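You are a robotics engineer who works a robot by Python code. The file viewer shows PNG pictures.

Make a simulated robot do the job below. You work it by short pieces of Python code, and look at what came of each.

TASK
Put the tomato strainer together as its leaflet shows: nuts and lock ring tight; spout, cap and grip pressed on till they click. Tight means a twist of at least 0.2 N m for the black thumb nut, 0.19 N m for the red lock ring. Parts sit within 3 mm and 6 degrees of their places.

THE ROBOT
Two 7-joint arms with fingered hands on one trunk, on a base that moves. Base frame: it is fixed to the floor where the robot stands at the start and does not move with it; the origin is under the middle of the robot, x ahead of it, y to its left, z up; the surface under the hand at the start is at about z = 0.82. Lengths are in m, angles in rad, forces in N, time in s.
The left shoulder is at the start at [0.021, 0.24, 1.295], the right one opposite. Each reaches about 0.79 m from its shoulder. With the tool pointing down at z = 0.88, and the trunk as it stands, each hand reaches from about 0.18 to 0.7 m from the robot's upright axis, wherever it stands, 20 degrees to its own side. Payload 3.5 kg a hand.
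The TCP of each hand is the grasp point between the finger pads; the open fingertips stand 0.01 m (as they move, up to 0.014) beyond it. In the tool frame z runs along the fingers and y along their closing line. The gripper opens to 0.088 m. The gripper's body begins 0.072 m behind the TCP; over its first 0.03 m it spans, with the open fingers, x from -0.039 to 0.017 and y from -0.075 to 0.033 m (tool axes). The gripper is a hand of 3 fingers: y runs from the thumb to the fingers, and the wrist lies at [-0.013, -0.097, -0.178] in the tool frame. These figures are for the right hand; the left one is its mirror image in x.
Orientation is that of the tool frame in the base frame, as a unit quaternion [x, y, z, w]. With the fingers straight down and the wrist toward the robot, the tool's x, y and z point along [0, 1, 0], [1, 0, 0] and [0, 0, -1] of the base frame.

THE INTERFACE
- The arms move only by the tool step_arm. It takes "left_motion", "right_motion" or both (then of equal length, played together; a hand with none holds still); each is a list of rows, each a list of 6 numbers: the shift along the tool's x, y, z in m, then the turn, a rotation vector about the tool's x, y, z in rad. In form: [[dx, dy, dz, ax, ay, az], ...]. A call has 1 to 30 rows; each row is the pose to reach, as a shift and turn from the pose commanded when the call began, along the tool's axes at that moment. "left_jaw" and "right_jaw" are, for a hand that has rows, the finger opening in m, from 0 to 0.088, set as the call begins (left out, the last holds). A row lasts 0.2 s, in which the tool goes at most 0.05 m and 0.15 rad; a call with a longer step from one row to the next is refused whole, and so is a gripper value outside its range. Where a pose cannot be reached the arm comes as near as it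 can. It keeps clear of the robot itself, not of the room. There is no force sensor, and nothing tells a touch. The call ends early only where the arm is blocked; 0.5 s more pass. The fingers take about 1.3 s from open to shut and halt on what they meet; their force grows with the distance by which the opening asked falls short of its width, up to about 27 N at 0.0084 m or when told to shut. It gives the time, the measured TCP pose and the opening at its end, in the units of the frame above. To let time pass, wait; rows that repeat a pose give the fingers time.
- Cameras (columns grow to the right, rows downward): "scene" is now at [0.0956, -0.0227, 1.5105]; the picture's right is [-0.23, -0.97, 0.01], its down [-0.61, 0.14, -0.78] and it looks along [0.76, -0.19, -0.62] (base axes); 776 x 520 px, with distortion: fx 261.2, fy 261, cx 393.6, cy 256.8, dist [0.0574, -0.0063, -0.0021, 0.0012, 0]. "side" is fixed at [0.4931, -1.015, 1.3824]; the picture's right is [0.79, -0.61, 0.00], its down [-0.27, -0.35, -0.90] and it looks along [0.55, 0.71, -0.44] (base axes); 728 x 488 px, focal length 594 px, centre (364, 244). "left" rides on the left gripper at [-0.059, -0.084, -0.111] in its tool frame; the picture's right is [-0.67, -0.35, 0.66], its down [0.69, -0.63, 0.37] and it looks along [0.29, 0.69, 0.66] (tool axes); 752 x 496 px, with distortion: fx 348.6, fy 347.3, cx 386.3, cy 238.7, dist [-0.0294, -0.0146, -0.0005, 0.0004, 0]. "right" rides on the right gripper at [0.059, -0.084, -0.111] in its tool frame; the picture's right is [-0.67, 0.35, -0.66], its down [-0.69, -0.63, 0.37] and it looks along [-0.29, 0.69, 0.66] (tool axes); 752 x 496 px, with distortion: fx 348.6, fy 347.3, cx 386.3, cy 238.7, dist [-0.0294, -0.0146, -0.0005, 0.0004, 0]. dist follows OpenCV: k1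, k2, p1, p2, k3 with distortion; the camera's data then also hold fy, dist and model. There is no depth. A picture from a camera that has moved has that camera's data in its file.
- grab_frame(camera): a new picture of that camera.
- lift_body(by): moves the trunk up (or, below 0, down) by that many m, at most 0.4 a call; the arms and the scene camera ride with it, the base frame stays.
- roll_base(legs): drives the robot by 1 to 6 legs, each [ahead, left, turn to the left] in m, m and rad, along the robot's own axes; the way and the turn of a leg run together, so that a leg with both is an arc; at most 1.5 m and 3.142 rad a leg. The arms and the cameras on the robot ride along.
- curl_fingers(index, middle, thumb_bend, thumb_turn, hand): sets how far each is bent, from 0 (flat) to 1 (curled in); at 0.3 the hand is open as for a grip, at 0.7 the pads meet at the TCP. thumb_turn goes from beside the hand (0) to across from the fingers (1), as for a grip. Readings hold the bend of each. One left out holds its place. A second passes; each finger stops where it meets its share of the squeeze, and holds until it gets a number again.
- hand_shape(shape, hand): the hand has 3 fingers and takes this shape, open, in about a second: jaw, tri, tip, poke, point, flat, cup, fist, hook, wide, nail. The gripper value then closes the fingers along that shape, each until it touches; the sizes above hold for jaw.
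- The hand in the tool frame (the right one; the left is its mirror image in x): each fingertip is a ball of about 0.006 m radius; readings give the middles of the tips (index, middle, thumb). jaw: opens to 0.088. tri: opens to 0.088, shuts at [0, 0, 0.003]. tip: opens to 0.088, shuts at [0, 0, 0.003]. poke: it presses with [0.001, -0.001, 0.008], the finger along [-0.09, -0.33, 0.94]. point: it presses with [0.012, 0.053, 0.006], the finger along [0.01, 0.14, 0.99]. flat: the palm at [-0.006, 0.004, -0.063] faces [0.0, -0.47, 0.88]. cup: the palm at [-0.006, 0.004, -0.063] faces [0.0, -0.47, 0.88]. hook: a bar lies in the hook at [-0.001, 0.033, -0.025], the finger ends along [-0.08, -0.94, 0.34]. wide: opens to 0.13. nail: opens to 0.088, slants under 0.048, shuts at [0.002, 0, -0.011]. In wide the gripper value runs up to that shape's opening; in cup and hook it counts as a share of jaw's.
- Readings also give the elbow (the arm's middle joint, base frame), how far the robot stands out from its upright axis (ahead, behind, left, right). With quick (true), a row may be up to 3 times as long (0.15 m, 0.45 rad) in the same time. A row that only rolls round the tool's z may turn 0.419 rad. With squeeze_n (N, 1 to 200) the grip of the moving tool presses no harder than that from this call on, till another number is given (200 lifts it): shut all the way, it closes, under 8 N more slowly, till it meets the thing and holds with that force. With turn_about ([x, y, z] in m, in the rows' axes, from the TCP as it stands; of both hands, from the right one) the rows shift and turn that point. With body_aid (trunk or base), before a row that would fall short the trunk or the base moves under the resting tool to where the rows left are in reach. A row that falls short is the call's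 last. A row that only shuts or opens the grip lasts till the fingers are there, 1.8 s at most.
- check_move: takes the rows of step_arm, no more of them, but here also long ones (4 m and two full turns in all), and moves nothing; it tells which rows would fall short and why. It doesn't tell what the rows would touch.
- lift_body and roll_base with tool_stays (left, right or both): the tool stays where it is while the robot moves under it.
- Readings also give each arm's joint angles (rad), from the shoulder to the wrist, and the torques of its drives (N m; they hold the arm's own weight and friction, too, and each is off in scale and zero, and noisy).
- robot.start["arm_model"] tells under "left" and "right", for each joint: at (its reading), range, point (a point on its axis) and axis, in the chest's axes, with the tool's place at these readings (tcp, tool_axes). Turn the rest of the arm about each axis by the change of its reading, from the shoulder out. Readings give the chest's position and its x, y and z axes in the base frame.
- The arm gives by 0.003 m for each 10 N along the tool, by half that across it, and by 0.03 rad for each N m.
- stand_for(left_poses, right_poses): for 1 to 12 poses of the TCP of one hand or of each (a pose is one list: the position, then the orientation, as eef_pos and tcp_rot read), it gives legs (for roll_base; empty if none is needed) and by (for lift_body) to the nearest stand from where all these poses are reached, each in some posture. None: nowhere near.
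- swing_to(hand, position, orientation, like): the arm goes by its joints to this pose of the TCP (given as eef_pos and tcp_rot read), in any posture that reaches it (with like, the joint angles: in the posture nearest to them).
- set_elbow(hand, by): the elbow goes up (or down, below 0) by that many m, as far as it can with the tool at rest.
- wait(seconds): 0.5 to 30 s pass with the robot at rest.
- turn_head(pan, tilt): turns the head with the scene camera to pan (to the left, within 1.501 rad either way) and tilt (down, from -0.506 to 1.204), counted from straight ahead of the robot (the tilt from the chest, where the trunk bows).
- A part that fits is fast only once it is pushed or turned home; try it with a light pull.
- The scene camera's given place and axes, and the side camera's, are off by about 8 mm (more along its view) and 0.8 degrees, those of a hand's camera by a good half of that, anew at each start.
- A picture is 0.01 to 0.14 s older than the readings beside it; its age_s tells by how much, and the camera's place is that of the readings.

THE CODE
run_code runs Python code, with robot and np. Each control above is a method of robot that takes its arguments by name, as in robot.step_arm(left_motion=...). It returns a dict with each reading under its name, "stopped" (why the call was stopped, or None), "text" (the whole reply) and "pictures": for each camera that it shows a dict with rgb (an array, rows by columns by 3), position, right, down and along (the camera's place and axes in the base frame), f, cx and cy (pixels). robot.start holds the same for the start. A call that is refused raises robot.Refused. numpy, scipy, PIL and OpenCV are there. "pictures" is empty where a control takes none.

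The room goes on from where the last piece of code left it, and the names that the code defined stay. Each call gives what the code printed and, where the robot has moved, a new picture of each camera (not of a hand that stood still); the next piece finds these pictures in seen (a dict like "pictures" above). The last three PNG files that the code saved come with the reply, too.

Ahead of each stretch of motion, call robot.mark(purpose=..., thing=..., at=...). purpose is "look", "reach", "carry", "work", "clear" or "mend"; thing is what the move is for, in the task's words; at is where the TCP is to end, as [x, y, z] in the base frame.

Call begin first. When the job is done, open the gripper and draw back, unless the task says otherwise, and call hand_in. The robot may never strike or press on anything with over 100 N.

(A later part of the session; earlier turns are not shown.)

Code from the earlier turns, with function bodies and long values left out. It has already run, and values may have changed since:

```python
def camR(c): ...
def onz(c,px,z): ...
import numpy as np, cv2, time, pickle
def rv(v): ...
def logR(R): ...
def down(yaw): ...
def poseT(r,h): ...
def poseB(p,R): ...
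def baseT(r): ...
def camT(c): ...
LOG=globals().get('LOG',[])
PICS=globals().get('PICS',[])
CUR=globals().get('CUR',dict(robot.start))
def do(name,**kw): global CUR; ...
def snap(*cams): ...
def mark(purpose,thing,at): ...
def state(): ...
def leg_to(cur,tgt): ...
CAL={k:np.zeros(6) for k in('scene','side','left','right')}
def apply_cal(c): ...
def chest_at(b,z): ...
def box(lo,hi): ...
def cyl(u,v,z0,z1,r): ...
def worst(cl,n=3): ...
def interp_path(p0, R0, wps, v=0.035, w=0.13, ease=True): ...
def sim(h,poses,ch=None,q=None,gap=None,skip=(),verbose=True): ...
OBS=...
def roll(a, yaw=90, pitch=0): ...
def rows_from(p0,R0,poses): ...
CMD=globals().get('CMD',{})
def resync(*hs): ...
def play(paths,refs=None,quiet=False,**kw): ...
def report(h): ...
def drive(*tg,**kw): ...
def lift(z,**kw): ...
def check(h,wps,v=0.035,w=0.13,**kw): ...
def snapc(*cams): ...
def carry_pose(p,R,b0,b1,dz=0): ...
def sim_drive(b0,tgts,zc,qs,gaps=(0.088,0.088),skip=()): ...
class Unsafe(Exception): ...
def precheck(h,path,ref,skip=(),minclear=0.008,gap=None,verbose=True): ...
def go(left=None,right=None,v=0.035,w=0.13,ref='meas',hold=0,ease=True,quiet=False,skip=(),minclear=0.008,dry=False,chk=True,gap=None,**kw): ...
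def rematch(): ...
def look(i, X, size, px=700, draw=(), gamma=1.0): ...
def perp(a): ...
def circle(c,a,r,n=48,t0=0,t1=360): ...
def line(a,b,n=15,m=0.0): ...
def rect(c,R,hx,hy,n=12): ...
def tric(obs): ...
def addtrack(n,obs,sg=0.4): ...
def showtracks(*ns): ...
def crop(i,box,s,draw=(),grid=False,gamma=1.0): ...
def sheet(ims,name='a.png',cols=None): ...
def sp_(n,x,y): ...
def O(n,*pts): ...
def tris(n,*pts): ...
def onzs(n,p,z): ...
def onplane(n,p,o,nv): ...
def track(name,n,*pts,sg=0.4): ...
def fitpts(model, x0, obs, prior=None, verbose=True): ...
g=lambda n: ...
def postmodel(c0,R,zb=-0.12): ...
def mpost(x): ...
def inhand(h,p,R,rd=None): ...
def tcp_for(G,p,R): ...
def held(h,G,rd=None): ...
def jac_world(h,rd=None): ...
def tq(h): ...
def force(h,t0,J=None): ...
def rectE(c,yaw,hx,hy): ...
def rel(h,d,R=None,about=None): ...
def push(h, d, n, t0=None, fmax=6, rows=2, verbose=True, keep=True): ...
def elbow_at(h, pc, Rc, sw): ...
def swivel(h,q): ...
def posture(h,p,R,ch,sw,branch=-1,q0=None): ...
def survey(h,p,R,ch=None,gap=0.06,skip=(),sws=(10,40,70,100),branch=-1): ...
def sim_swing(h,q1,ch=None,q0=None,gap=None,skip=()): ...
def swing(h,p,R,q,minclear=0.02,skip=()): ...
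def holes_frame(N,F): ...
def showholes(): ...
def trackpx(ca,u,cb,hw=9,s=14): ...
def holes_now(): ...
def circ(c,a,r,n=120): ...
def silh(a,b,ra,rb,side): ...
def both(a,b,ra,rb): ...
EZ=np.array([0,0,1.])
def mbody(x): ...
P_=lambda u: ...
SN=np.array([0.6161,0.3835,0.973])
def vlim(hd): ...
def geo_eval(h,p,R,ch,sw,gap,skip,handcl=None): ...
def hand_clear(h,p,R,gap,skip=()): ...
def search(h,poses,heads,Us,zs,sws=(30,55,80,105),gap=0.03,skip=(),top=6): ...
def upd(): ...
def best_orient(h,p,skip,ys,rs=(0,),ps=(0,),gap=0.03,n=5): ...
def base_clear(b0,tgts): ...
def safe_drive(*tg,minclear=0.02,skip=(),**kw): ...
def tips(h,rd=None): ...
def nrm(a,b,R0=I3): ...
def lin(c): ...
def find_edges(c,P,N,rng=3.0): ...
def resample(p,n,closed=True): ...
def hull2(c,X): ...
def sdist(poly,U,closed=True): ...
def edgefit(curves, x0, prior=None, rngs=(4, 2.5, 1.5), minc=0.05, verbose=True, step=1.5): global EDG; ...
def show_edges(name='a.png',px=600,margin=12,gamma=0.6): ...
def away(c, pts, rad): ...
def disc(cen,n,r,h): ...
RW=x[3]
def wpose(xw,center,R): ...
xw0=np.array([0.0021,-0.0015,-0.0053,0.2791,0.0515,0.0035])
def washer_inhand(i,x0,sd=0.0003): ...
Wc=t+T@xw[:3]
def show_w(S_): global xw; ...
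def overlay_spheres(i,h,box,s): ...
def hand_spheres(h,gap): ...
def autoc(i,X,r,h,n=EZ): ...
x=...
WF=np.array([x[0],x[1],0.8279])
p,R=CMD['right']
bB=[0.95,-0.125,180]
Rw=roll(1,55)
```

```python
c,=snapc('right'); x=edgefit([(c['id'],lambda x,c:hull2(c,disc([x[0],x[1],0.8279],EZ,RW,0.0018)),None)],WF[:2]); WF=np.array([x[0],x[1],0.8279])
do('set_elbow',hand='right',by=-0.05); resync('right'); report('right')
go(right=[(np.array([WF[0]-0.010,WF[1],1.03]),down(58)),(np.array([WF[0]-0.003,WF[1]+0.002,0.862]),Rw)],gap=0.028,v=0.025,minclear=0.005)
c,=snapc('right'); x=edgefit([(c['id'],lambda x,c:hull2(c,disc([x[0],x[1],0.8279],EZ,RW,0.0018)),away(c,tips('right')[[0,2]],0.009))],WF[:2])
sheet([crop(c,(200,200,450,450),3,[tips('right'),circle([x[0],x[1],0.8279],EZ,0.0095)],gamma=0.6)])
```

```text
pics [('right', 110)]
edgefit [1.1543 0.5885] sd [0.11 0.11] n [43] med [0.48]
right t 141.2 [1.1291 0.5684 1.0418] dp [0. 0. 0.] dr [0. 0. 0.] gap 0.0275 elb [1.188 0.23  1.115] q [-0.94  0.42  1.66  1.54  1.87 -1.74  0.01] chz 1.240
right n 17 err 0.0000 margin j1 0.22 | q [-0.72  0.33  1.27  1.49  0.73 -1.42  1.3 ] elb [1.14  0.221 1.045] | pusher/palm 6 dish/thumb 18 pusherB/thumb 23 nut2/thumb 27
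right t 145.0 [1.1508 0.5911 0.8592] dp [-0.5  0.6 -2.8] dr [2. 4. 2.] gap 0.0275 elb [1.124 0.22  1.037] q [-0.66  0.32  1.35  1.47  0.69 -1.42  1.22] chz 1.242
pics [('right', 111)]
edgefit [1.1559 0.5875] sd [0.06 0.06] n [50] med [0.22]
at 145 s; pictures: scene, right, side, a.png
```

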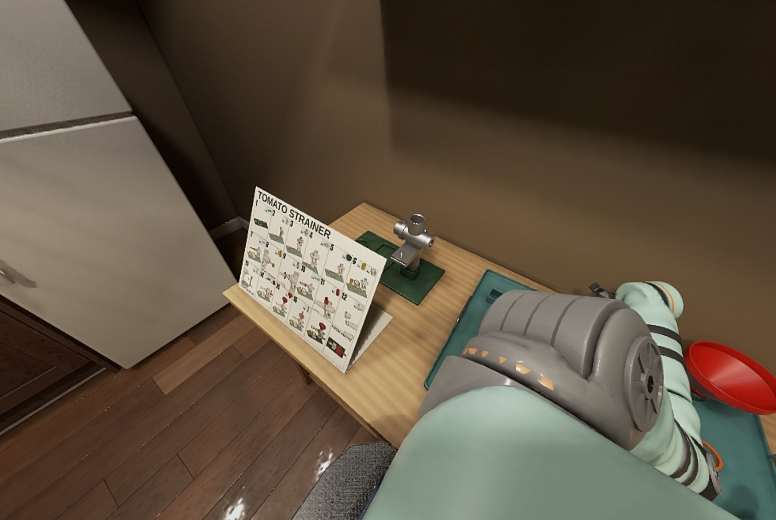

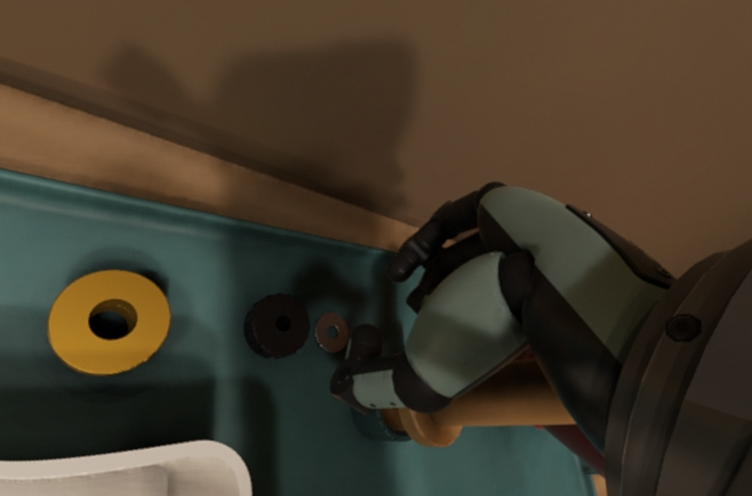

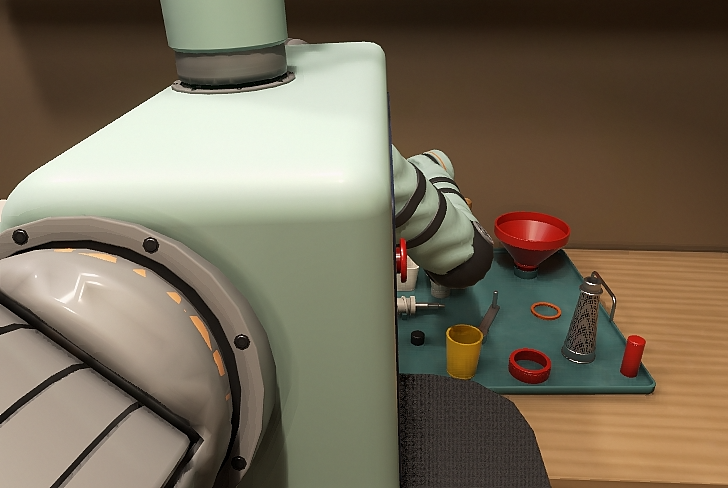

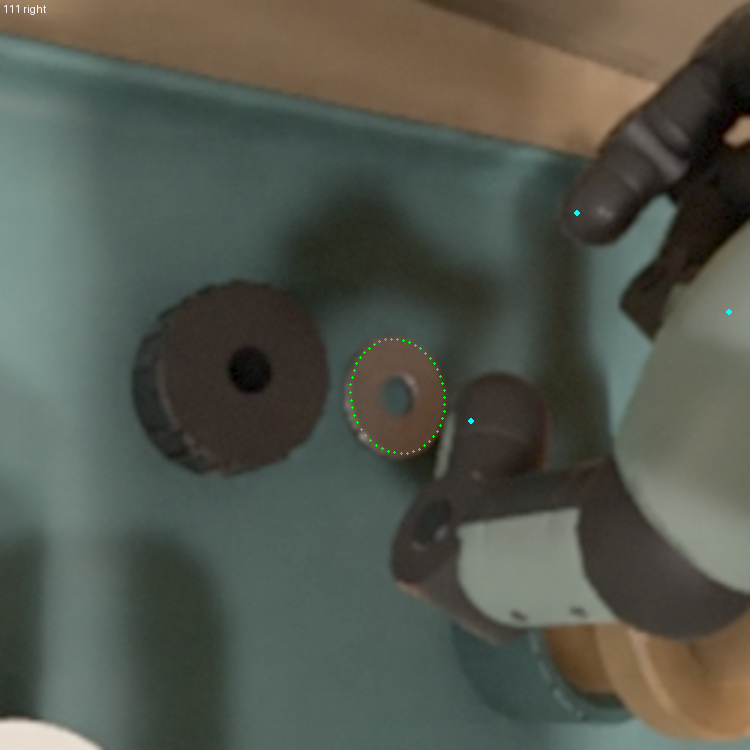

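```python
lib15=r'''
MOUNT={}
for h in('left','right'):
    c=camT(robot.start['pictures'][h]); t,T=poseT(robot.start,h); MOUNT[h]=(T.T@(c['position']-t),T.T@camR(c))
def tie(c):
    h=c['cam']
    if h not in MOUNT: return
    p,R=c['raw']; T=R@MOUNT[h][1].T; t=p-T@MOUNT[h][0]; b=poseB(t,T)
    c['rd']=dict(c['rd']); c['rd'][h+'_eef_pos']=b[:3]; c['rd'][h+'_tcp_rot']=b[3:]
def snapc(*cams):
    out=snap(*cams)
    for c in out:
        apply_cal(c); tie(c); h=c['cam']
        if h in MOUNT:
            for k in('_eef_pos','_tcp_rot'): CUR[h+k]=c['rd'][h+k]
    return out
'''
open('lib15.py','w').write(lib15); exec(lib15); print(MOUNT)
D=[]
for c in PICS:
    if c['cam']=='right':
        a=poseT(c['rd'],'right'); tie(c); b=poseT(c['rd'],'right'); D.append(np.r_[c['id'],(b[0]-a[0])*1e3,logR(b[1]@a[1].T)*1e3])
print(np.round(np.array(D)[-24:],1))
for i,u in((106,(374.4,306.6)),(105,(378.5,305)),(92,(377.3,307)),(91,(377.5,306))):
    X=onz(PICS[i],u,0.8279); t,T=poseT(PICS[i]['rd'],'right'); print(i,T.T@(X-t))
```

```text
{'left': (array([-0.0581, -0.0835, -0.1087]), array([[-0.6713,  0.684 ,  0.2855],
       [-0.3484, -0.6312,  0.693 ],
       [ 0.6542,  0.3657,  0.662 ]])), 'right': (array([ 0.0583, -0.0849, -0.1107]), array([[-0.6704, -0.685 , -0.2853],
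       [ 0.3485, -0.6301,  0.6939],
       [-0.6551,  0.3658,  0.6611]]))}
[[ 73.    0.1   1.6   1.7   0.8   0.4   1. ]
 [ 74.    0.1   1.6   1.7   0.8   0.4   1. ]
 [ 76.   -0.2   1.2   0.5   0.6   1.8   4.3]
 [ 78.   -0.4  -1.1   0.1   1.1  -2.3   1.7]
 [ 83.   -0.2  -0.7  -1.1   1.9  -0.8   2.4]
 [ 87.   -0.2  -0.2  -0.2   1.7   0.2   0.4]
 [ 89.    1.5  -0.9  -0.4   2.   -1.4  -0.1]
 [ 90.   -0.5  -0.8   0.   -0.8  -1.7   0.1]
 [ 91.    0.8   0.8   0.2  -0.3   1.3  -0.7]
 [ 92.    0.3  -2.6   0.5   0.7   0.   -2.7]
 [ 93.    2.   -1.8   1.4   2.7  -1.    0. ]
 [ 94.   -0.3  -0.8  -0.9   1.   -1.    3.7]
 [ 95.    0.   -0.6   0.8   0.2   2.7   1.2]
 [ 97.   -0.3  -1.   -0.9   1.9   1.7   0.9]
 [ 99.    0.2  -0.1   0.6   0.7  -1.1  -2.6]
 [100.    0.3  -0.4   0.8   1.4  -1.3  -1.3]
 [101.   -0.4  -0.7   1.1   1.    0.   -0.3]
 [102.    1.3  -1.8   0.4   0.2  -1.   -1.1]
 [103.   -0.8  -0.5   0.1   0.4  -0.6  -1. ]
 [105.   -0.9  -0.2   0.7  -0.2   0.6   0.5]
 [106.   -0.4  -0.9   0.6  -0.7   1.7  -0.5]
 [107.    1.    0.7   0.9  -0.5   2.9  -0.6]
 [110.    0.3  -0.3   0.8  -0.3  -0.6   0.9]
 [111.    2.7   0.5   0.7  -0.   -2.1  -0.3]]
106 [ 0.0014 -0.0016 -0.006 ]
105 [-0.0002  0.0007 -0.0057]
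92 [ 0.0001 -0.0008 -0.0061]
91 [ 0.0006 -0.0009 -0.0069]
at 145 s; pictures: none, as the robot has not moved
```

```python
import inspect
state()
# nominal mounts
for h,sx in(('left',-1),('right',1)):
    print(h,MOUNT[h][0])
c,=snapc('right')
p,R=poseT(CUR,'right'); print(p,R, CMD['right'])
W2=np.array([1.155,0.588,0.8279])
x=edgefit([(c['id'],lambda x,c:hull2(c,disc([x[0],x[1],0.8279],EZ,RW,0.0016)),None)],W2[:2],prior=[0.003,0.003])
show_edges('b.png',600,30)
sheet([crop(c['id'],(0,0,752,496),1.6,gamma=0.8)],'a.png')
print(tips('right'))
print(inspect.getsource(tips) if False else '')
```

```text
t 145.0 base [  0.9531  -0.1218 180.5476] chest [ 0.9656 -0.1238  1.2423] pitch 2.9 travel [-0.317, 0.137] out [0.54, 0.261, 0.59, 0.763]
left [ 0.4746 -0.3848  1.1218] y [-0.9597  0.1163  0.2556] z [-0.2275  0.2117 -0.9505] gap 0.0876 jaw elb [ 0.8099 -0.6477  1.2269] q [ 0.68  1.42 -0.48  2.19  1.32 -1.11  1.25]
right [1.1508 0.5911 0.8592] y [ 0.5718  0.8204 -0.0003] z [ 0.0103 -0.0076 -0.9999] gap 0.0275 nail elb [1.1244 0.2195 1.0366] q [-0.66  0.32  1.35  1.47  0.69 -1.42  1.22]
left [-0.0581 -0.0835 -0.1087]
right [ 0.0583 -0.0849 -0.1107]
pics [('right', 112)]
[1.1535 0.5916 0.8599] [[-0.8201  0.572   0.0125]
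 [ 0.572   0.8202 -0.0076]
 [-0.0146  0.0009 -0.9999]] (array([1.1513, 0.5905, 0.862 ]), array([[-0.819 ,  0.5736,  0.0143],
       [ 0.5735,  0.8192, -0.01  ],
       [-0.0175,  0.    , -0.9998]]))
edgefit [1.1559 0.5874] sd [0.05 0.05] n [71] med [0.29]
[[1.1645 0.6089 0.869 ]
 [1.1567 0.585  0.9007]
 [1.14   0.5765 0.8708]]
at 145 s; pictures: b.png, a.png
```

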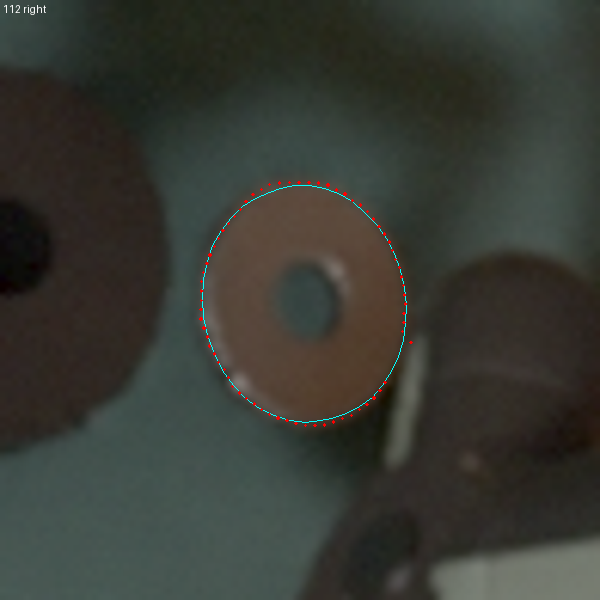

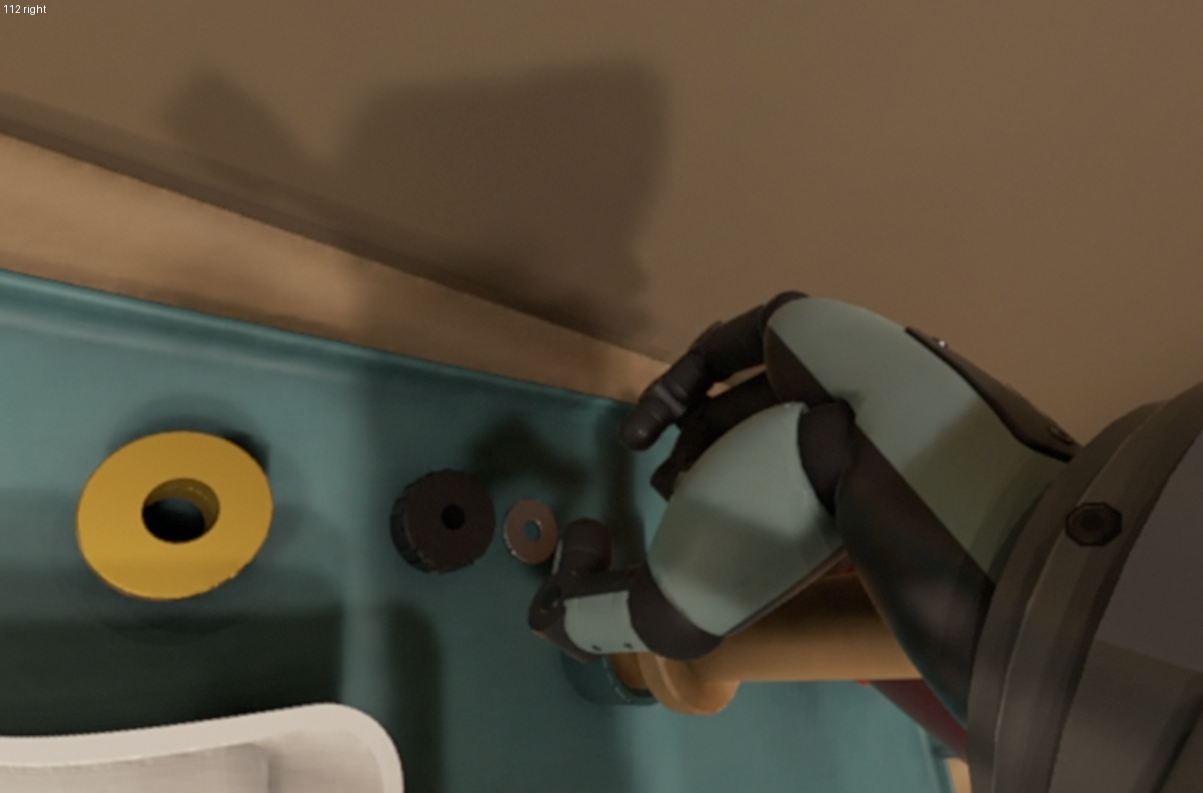

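```python
import pickle
for h in('left','right'):
    A=[];B=[]
    for c in PICS:
        if c['cam']!=h: continue
        try: c0=pickle.load(open('p%03d.pkl'%c['id'],'rb'))
        except: continue
        t,T=poseT(c0['rd'],h); 
        A.append(T.T@(c0['position']-t)); B.append(logR((T.T@camR(c0))@MOUNT[h][1].T))
    A=np.array(A);B=np.array(B); print(h,len(A)); print(np.round(A*1e3,1).tolist()); print(np.round(A.mean(0)*1e3,2),np.round(A.std(0)*1e3,2),np.round(B.mean(0)*1e3,2),np.round(B.std(0)*1e3,2))
print(CAL)
r=robot.grab_frame(camera='right'); print(r.keys()); print(r['text'])
```

```text
left 22
[[-58.1, -83.5, -108.7], [-58.8, -84.5, -112.3], [-58.7, -84.5, -110.5], [-59.2, -84.8, -109.7], [-60.9, -84.8, -109.8], [-59.5, -84.2, -109.7], [-58.9, -82.4, -110.8], [-58.6, -83.4, -111.1], [-59.0, -84.0, -111.5], [-59.0, -84.0, -111.5], [-58.9, -84.0, -111.6], [-59.8, -84.1, -109.8], [-59.3, -83.8, -110.3], [-59.2, -83.7, -110.3], [-59.3, -83.8, -110.2], [-59.4, -83.7, -110.2], [-59.4, -83.7, -110.2], [-59.3, -83.8, -110.3], [-59.2, -83.7, -110.3], [-59.4, -83.7, -110.2], [-58.7, -83.4, -110.8], [-57.9, -84.7, -110.6]]
[ -59.11  -83.92 -110.47] [0.58 0.54 0.77] [-1.87  1.84  1.16] [1.18 1.21 1.41]
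right 55
[[58.3, -84.9, -110.7], [56.6, -86.0, -111.4], [58.2, -85.1, -111.8], [57.7, -85.0, -111.0], [58.4, -86.2, -111.8], [58.1, -85.0, -111.6], [59.3, -84.0, -113.1], [58.0, -84.7, -112.0], [58.7, -85.4, -112.2], [58.9, -85.6, -112.1], [58.9, -84.3, -111.6], [58.6, -85.9, -111.8], [58.2, -84.2, -111.8], [58.7, -85.2, -113.2], [58.6, -84.1, -112.2], [59.3, -84.1, -111.6], [58.8, -85.6, -111.8], [59.8, -85.6, -112.0], [59.2, -86.0, -110.3], [60.1, -86.2, -112.2], [59.7, -86.7, -111.3], [60.9, -84.9, -111.4], [60.8, -84.9, -111.3], [58.5, -86.2, -110.8], [58.2, -84.8, -111.8], [58.6, -84.6, -110.5], [58.7, -85.3, -111.3], [58.0, -83.3, -112.3], [58.0, -83.3, -112.3], [58.1, -83.3, -112.3], [58.1, -83.3, -112.3], [58.1, -83.3, -112.3], [58.0, -84.0, -111.2], [58.9, -86.2, -110.6], [58.6, -85.9, -109.4], [58.8, -84.8, -110.3], [59.1, -86.4, -110.2], [59.2, -84.4, -110.9], [57.4, -85.5, -110.8], [61.1, -85.7, -111.1], [59.9, -87.2, -111.9], [59.0, -84.9, -109.8], [59.0, -85.3, -111.1], [59.2, -84.8, -109.3], [58.8, -84.9, -111.2], [59.2, -85.0, -111.3], [59.4, -84.5, -111.5], [59.6, -86.7, -111.0], [59.3, -84.2, -110.7], [58.8, -84.2, -111.4], [59.3, -85.0, -111.2], [57.2, -85.8, -111.5], [58.3, -85.2, -111.5], [56.6, -83.0, -111.1], [56.6, -83.0, -111.1]]
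[  58.72  -84.97 -111.38] [0.93 0.99 0.79] [-0.6  -0.42 -0.42] [1.2  1.35 1.59]
{'scene': array([-0.0017, -0.0055, -0.0014, -0.0011,  0.0057, -0.0009]), 'side': array([ 0.005 ,  0.0013,  0.0024, -0.0035, -0.0034, -0.006 ]), 'left': array([ 0.0033, -0.    , -0.0092,  0.0005,  0.0052,  0.0023]), 'right': array([ 0.0025, -0.0035, -0.006 ,  0.006 ,  0.0066, -0.0078])}
dict_keys(['stopped', 'text', 'taken', 'pictures'])
taken
at 145 s; pictures: none, as the robot has not moved
```

```python
MOUNT['right']=(np.array([0.05872,-0.08497,-0.11138]),rv(np.array([-0.6,-0.42,-0.42])*1e-3)@MOUNT['right'][1])
MOUNT['left']=(np.array([-0.0590,-0.0842,-0.1107]),rv(np.array([-1.87,1.84,1.16])*1e-3)@MOUNT['left'][1])
c,=snapc('right'); p,R=poseT(CUR,'right'); W2=np.array([x[0],x[1],0.8279])
print(p, R.T@(W2-p), [R.T@(t-p) for t in tips('right')])
tg=W2-R@[0.0007,-0.0005,0]; tg[2]=0.826
d=tg-p; print(d)
pc,Rc=CMD['right']
go(right=[(pc+[d[0],d[1],-0.012],Rc),(pc+d,Rc)],ref='cmd',v=0.012,skip=('tray','table'),minclear=0.002,gap=0.028)
c,=snapc('right'); p,R=poseT(CUR,'right')
x=edgefit([(c['id'],lambda x,c:hull2(c,disc([x[0],x[1],0.8279],EZ,RW,0.0016)),away(c,tips('right'),0.009))],W2[:2],prior=[0.003,0.003])
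print(p,R.T@(np.r_[x,0.8279]-p),[R.T@(t-p) for t in tips('right')])
show_edges('b.png',600,40)
```

```text
pics [('right', 113)]
[1.1538 0.5914 0.8591] [-0.0035 -0.0021  0.0312] [array([ 0.0008,  0.0205, -0.0091]), array([-0.007 , -0.0035, -0.0407]), array([ 0.0023, -0.0201, -0.011 ])]
[ 0.0029 -0.004  -0.0331]
right n 4 err 0.0000 margin j1 0.50 | q [-0.64  0.3   1.31  1.41  0.62 -1.32  1.2 ] elb [1.121 0.215 1.027] | pusher/palm 3 nut2/thumb 7 pusherB/finger 10 dish/thumb 15
right t 146.3 [1.1559 0.5873 0.8301] dp [1.7 0.8 1.2] dr [2. 4. 2.] gap 0.0275 elb [1.121 0.212 1.03 ] q [-0.64  0.3   1.31  1.41  0.63 -1.31  1.19] chz 1.242
pics [('right', 114)]
edgefit [1.1561 0.5902] sd [0.06 0.05] n [51] med [0.18]
[1.1575 0.5889 0.8284] [0.0019 0.0003 0.0005] [array([ 0.0008,  0.0205, -0.0091]), array([-0.007 , -0.0035, -0.0407]), array([ 0.0023, -0.0201, -0.011 ])]
at 146 s; pictures: scene, right, side, b.png
```

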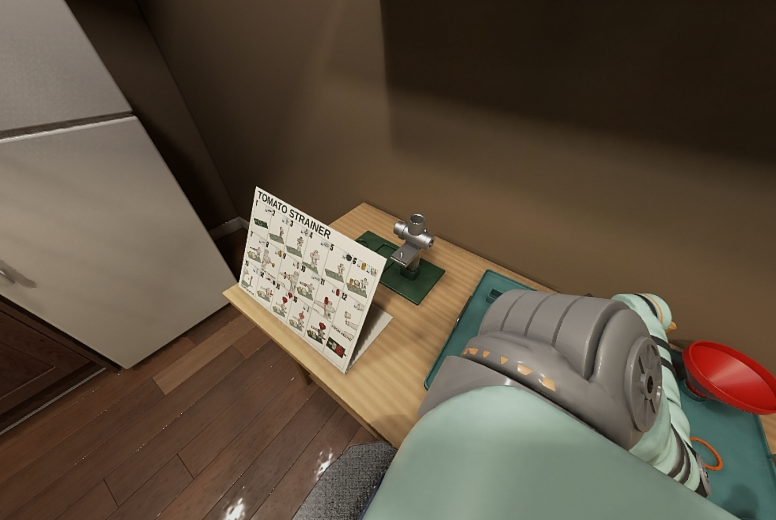

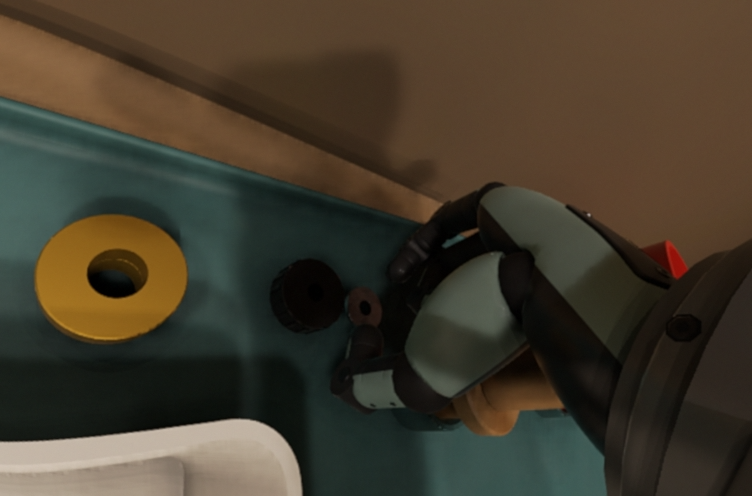

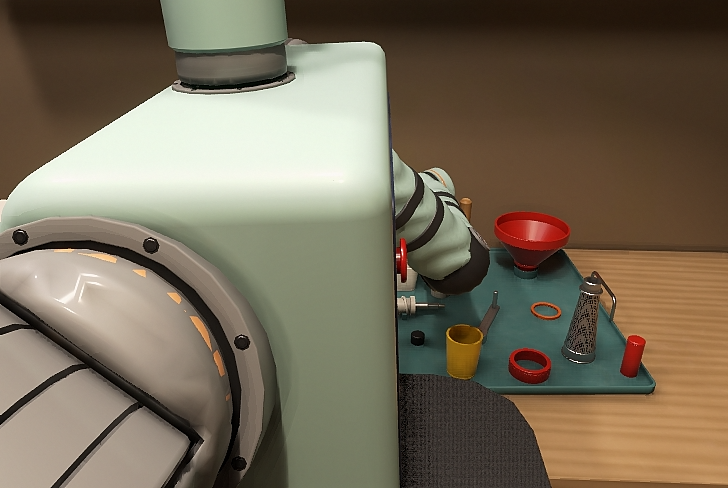

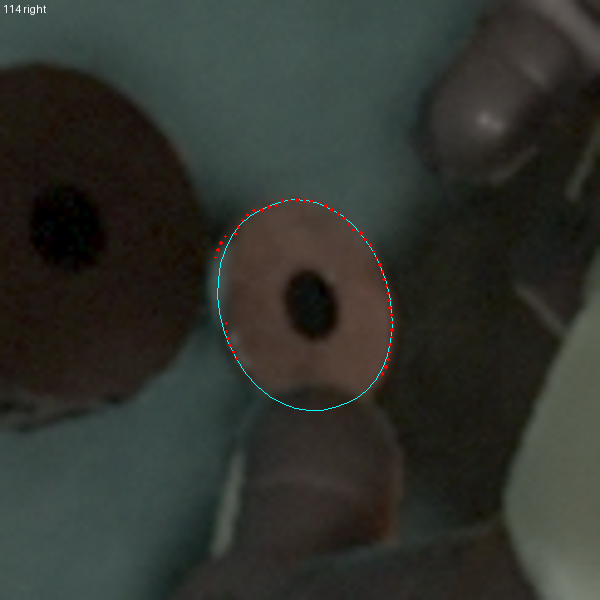

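```python
pc,Rc=CMD['right']; d=Rc@[0.0008,0.001,0]
go(right=[(pc+[d[0],d[1],-0.005],Rc)],ref='cmd',v=0.003,chk=False)
t0=tq('right')
push('right',[0,0,-0.006],3,t0,fmax=5.0,rows=1,keep=False)
c,=snapc('right'); p,R=poseT(CUR,'right')
x=edgefit([(c['id'],lambda x,c:hull2(c,disc([x[0],x[1],0.8279],EZ,RW,0.0016)),away(c,tips('right'),0.009))],W2[:2],prior=[0.003,0.003])
print(p,CMD['right'][0],R.T@(np.r_[x,0.8279]-p),[R.T@(t-p) for t in tips('right')])
show_edges('b.png',600,40)
```

```text
right t 147.0 [1.1559 0.5876 0.8239] dp [ 1.8 -0.2 -0. ] dr [0. 6. 2.] gap 0.0275 elb [1.118 0.213 1.027] q [-0.64  0.3   1.31  1.38  0.62 -1.29  1.19] chz 1.242
0 moved [-1.   0.9 -1.9] F [ 0.1  1.2 -1. ] gap 0.0275
1 moved [-1.7  0.2 -2.8] F [-1.1 -1.  -2.4] gap 0.0282
2 moved [-1.3  0.3 -2.9] F [ 0.1 -3.3 -5.4] gap 0.0279
pics [('right', 115)]
edgefit [1.1555 0.5883] sd [0.06 0.06] n [57] med [0.34]
[1.1555 0.5879 0.8213] [1.1541 0.5878 0.8179] [ 0.0001  0.0004 -0.0066] [array([ 0.0008,  0.0203, -0.011 ]), array([-0.007 , -0.0035, -0.0407]), array([ 0.0023, -0.0201, -0.011 ])]
at 149 s; pictures: scene, right, side, b.png
```

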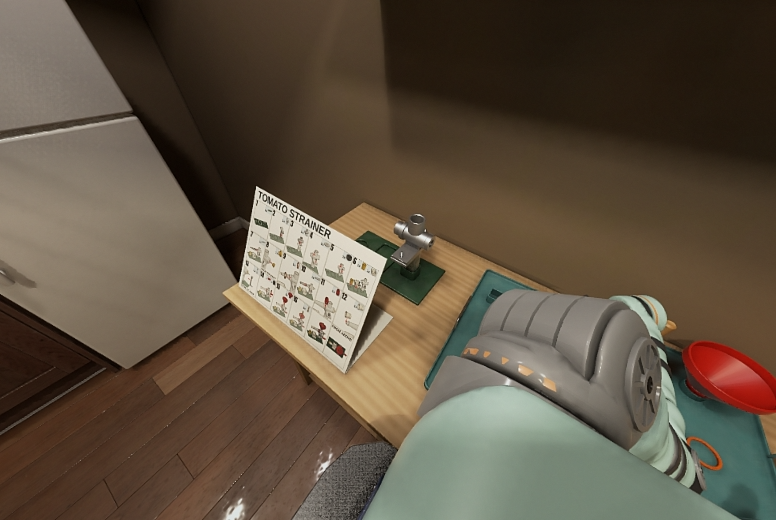

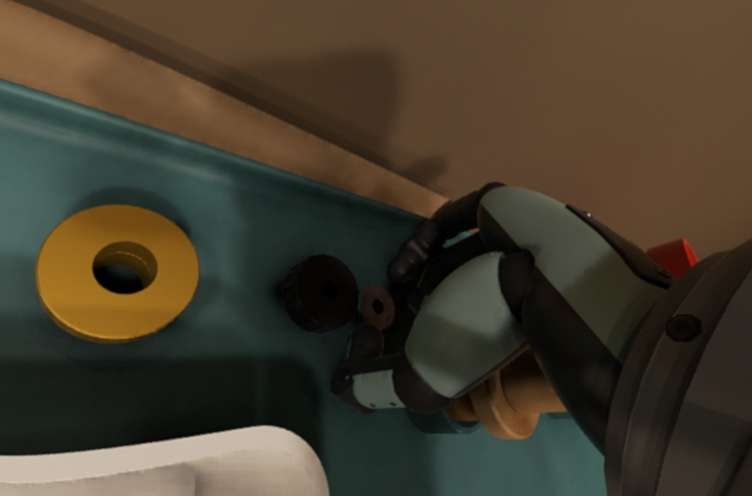

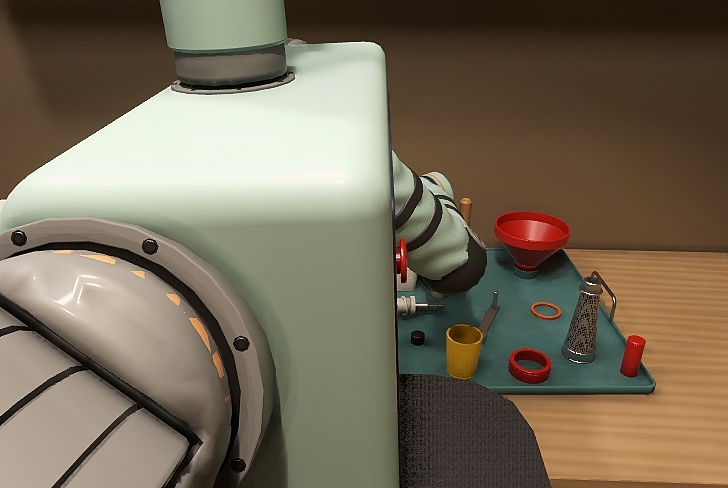

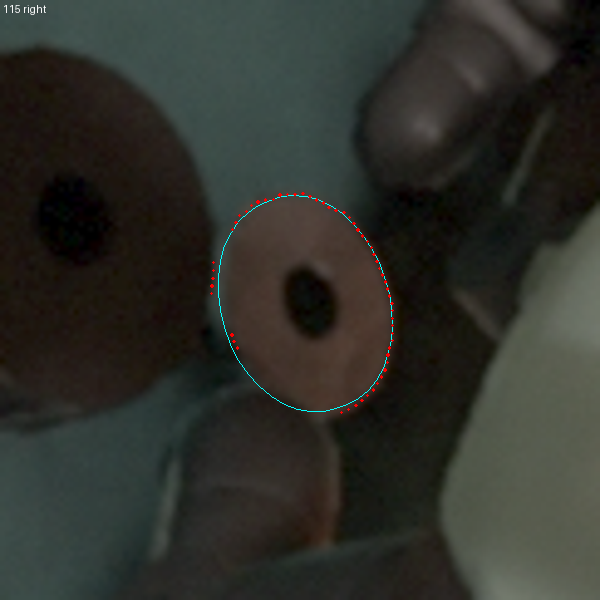

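```python
pc,Rc=CMD['right']
play({'right':[(pc,Rc)]*5},right_jaw=0.0,squeeze_n=5)
print([np.round(poseT(CUR,'right')[1].T@(t-poseT(CUR,'right')[0]),4) for t in tips('right')], force('right',t0))
mark('carry','washer',SN+[0,0,0.0])
play({'right':[(pc+[0,0,0.008*k],Rc) for k in range(1,6)]})
c,=snapc('right')
xw=washer_inhand(c['id'],xw0); print(xw)
show_edges('b.png',600,40)
```

```text
right t 150.2 [1.1547 0.5869 0.8195] dp [ 0.6 -0.9  1.6] dr [ 1. -4.  1.] gap 0.0156 elb [1.118 0.216 1.028] q [-0.63  0.3   1.3   1.38  0.61 -1.28  1.19] chz 1.241
[array([ 0.0016,  0.0113, -0.0109]), array([-0.0069, -0.0036, -0.0433]), array([ 0.0015, -0.0148, -0.0116])] [-0.6179 -0.8182 -4.8668]
right t 152.3 [1.153  0.5873 0.8554] dp [-1.1 -0.4 -2.5] dr [-3. -0.  2.] gap 0.0146 elb [1.124 0.216 1.033] q [-0.66  0.3   1.34  1.48  0.68 -1.42  1.22] chz 1.242
pics [('right', 116)]
edgefit [ 0.0005  0.0013 -0.0001  0.1902  0.0363] sd [ 0.09  0.05  0.43 20.27 24.86] n [39] med [0.19]
[ 0.002  -0.0004 -0.0062  0.1902  0.0363  0.0035]
[ 0.002  -0.0004 -0.0062  0.1902  0.0363  0.0035]
at 152 s; pictures: scene, right, side, b.png
```

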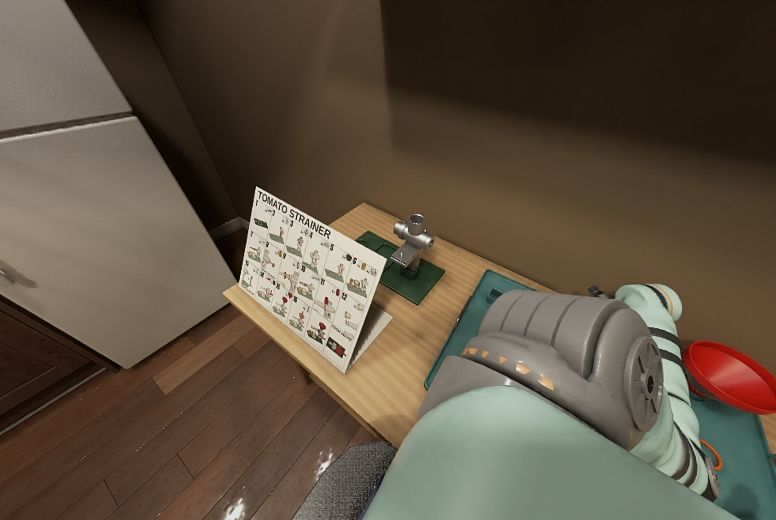

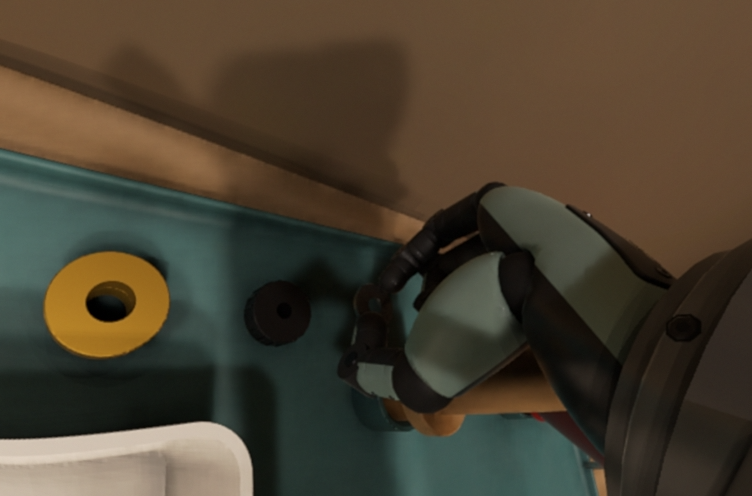

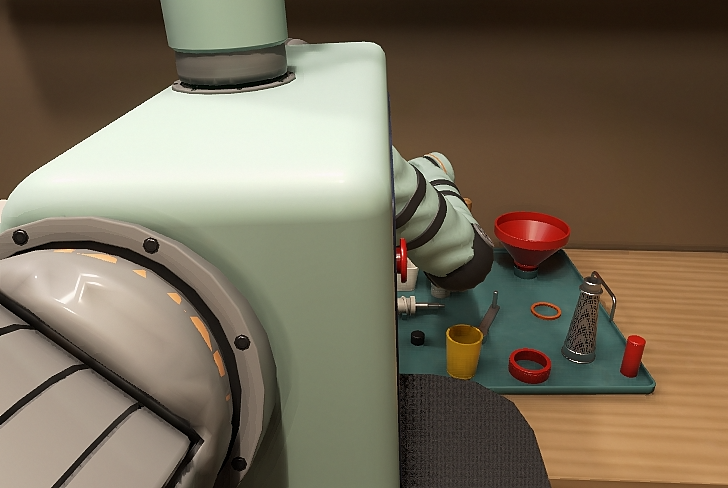

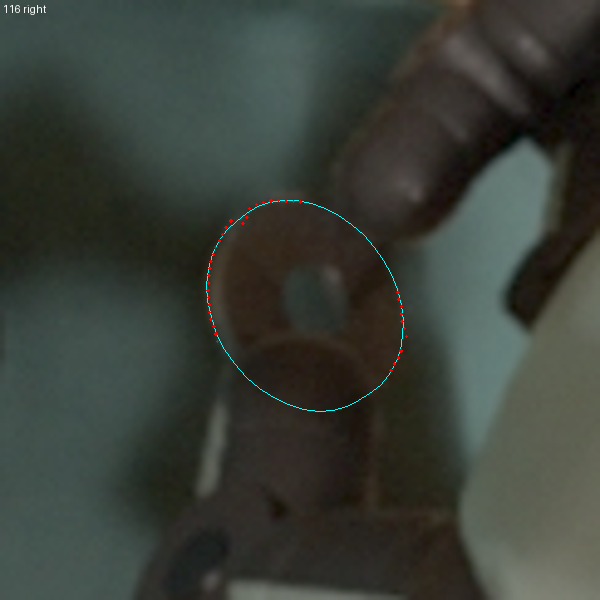

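```python
import dis
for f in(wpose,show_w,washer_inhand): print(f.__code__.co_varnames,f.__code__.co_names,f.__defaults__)
print(wpose(xw,SN+[0,0,0.012],down(178)))
for yaw in(165,175,185,195):
  for a in(0,):
    p,R=wpose(xw,SN+[0,0,-0.012],roll(a,yaw))
    print(yaw,a,worst(hand_clear('right',p,R,0.015),4),'|',worst(hand_clear('right',p,R,0.03),3))
# earlier commands around first washer placing
for n,kw,r in LOG[-32:]:
    if 'right_eef_pos' in r:
        p,R=poseT(r,'right'); print(n,{k:v for k,v in kw.items() if 'motion' not in k},np.round(p,4),np.round(R[:,1],2),np.round(R[:,2],2),r['right_finger_gap'])
```

```text
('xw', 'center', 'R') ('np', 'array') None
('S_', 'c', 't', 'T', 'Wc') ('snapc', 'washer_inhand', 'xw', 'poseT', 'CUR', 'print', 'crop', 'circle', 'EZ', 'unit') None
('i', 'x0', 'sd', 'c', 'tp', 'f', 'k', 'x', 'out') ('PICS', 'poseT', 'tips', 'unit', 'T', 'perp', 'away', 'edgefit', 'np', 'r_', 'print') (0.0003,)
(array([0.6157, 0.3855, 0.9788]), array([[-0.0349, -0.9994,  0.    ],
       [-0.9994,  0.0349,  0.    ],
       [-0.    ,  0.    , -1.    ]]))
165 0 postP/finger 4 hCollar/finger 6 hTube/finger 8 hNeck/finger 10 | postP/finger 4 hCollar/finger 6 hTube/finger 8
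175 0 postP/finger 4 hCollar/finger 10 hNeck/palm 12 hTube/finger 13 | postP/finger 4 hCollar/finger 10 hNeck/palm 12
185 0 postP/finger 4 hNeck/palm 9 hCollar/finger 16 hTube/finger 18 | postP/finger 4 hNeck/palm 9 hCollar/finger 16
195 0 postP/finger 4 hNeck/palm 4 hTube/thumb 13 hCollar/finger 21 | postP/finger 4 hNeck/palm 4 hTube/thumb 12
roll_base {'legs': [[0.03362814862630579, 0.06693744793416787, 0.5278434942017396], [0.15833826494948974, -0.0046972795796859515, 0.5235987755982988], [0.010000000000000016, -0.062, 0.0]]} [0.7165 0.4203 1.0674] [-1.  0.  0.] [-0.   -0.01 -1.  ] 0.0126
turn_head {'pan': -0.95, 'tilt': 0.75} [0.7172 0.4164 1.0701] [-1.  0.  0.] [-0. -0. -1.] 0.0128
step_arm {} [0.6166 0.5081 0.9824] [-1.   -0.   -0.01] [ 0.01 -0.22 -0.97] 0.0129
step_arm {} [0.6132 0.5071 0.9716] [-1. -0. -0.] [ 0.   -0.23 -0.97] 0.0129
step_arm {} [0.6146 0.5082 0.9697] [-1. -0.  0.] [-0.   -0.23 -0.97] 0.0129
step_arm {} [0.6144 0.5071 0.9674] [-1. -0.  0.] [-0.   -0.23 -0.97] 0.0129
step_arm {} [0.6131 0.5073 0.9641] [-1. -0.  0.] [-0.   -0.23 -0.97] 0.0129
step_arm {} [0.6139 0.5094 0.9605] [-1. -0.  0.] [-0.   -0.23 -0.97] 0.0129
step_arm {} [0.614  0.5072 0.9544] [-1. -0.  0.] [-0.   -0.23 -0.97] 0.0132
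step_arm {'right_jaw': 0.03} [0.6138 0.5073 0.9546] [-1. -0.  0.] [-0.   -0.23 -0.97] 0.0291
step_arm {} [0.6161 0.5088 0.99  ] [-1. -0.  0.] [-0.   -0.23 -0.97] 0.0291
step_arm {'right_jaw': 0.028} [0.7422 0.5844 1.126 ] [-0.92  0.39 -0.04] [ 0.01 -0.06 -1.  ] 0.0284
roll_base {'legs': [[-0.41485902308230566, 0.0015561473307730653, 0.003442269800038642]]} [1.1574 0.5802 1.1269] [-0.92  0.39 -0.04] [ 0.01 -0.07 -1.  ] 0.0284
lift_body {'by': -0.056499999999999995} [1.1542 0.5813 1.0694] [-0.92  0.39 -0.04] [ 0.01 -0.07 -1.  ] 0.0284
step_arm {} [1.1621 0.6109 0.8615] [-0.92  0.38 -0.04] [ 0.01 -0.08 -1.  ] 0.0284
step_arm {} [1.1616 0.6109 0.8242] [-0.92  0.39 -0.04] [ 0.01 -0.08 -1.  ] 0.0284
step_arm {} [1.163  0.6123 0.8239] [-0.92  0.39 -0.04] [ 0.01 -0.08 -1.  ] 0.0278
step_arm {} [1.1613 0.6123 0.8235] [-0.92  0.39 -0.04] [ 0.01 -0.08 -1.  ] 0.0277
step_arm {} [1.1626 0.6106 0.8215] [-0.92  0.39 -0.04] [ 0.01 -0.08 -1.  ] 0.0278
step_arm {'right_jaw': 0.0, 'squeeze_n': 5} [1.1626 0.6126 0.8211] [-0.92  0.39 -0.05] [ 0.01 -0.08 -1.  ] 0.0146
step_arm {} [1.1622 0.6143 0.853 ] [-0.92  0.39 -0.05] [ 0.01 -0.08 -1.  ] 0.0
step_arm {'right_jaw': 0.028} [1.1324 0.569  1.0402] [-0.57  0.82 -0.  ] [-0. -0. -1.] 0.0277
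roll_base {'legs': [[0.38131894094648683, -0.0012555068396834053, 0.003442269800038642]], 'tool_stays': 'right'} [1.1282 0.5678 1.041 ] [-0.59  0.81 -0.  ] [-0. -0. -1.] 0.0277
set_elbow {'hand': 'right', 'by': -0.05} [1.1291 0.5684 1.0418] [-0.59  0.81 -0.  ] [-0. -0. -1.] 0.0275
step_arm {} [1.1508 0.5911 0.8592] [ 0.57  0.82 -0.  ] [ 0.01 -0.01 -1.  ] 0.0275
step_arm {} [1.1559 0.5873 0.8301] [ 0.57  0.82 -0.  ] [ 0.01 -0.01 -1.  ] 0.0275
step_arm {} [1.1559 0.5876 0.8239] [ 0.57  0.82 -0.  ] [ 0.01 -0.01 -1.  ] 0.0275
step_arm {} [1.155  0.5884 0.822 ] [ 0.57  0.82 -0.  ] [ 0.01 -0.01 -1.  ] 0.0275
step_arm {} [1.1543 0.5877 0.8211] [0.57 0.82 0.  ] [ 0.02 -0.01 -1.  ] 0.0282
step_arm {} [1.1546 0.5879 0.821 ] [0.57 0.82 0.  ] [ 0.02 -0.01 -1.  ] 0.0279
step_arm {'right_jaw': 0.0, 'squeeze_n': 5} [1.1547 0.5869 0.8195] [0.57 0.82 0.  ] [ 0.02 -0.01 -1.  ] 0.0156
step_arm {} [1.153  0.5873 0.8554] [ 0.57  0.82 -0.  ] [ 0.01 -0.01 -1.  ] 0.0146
at 152 s; pictures: none, as the robot has not moved
```

```python
pc,Rc=CMD['right']
ph,Rh=wpose(xw,SN+[0,0,0.014],roll(0,180))
wps=[(np.r_[pc[:2],0.99],Rc),(np.array([1.08,0.55,1.04]),roll(0,80)),(np.array([0.72,0.385,1.04]),roll(0,170)),(ph+[0.004,-0.004,0.035],Rh),(ph,Rh)]
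paths=go(right=wps,ref='cmd',v=0.028,w=0.10,dry=True,minclear=0.002,skip=('tray',))
print(len(paths['right']))
sim('right',paths['right'][6:],skip=('tray',))
```

```text
right n 31 err 0.0000 margin j4 0.14 | q [-0.15  0.7   0.65  2.    1.51 -1.8   0.39] elb [0.956 0.325 1.024] | pusher/palm 3 hNeck/palm 18 hCollar/finger 22 pusherB/thumb 22
31
right n 25 err 0.0000 margin j4 0.14 | q [-0.16  0.72  0.64  2.    1.51 -1.78  0.39] elb [0.959 0.329 1.028] | hNeck/palm 18 hCollar/finger 22 hTube/finger 24 postP/thumb 30
at 152 s; pictures: scene, side
```

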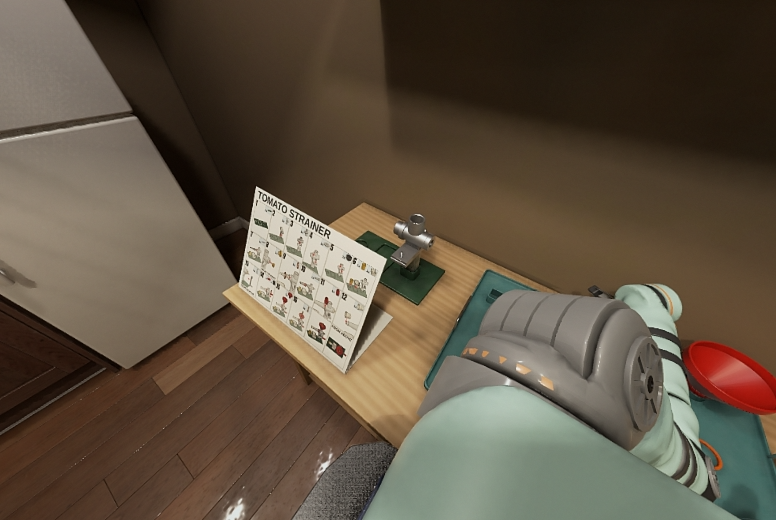

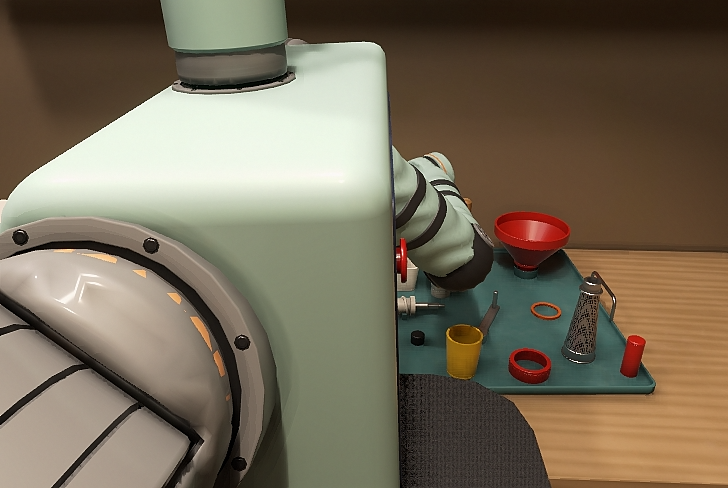

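```python
go(right=wps,ref='cmd',v=0.03,w=0.105,minclear=0.002,skip=('tray',))
c,=snapc('right'); p,R=poseT(CUR,'right')
xw2=washer_inhand(c['id'],xw); show_edges('b.png',600,40)
Wc=p+R@xw[:3]
sheet([look(c,Wc,0.07,800,draw=[circle(SN,EZ,0.003),circle(np.r_[SN[:2],0.9556],EZ,0.003)],gamma=0.7)],'a.png')
print(Wc,Wc-SN)
```

```text
right n 30 err 0.0000 margin j4 0.14 | q [-0.14  0.7   0.65  2.    1.51 -1.81  0.39] elb [0.956 0.325 1.024] | pusher/palm 3 hNeck/palm 18 hCollar/finger 22 pusherB/thumb 22
right t 159.5 [0.6144 0.3845 0.9788] dp [-1.3 -1.  -2. ] dr [ 1. -3. -4.] gap 0.0 elb [0.96  0.325 1.029] q [-0.17  0.72  0.65  2.01  1.51 -1.78  0.39] chz 1.242
pics [('right', 117)]
Traceback (most recent call last):
  File "code95", line 4, in <module>
    xw2=washer_inhand(c['id'],xw); show_edges('b.png',600,40)
  File "code67", line 7, in washer_inhand
    x=edgefit([(i,f,k)],[0,0,0,x0[3],x0[4]],prior=[.003,.003,sd,.05,.05]); out=np.r_[cen(x),x[3:],x0[5]]; print(out); return out
ValueError: need at least one array to concatenate
at 160 s; pictures: scene, right, side
```

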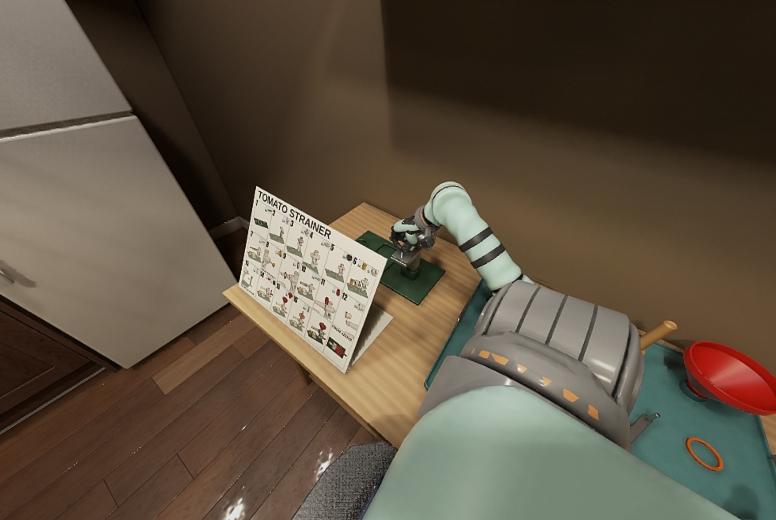

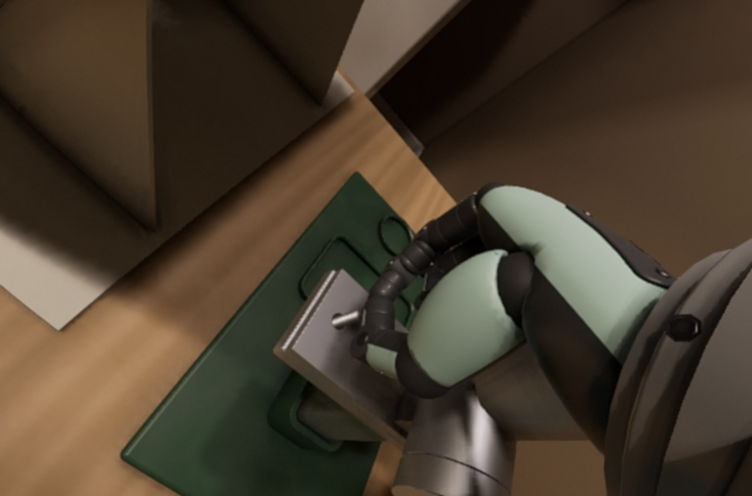

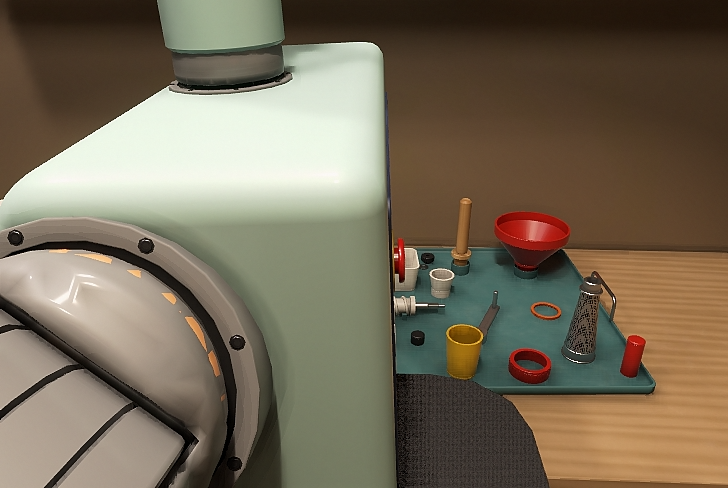

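```python
cs,cd=snapc('scene','side')
old=[c for c in PICS if c['cam']=='side'][-2]
print(old['id'])
sheet([crop(cd['id'],(390,230,560,400),5.5,gamma=0.6),crop(old['id'],(390,230,560,400),5.5,gamma=0.6)],'a.png')
sheet([crop(cs['id'],(340,190,560,450),3.6,gamma=0.7),crop(cs['id'],(600,300,776,520),4.2,gamma=0.7)],'b.png')
sheet([crop(117,(0,0,752,496),2.2,gamma=0.6)],'c.png')
```

```text
pics [('scene', 118), ('side', 119)]
108
at 160 s; pictures: a.png, b.png, c.png
```

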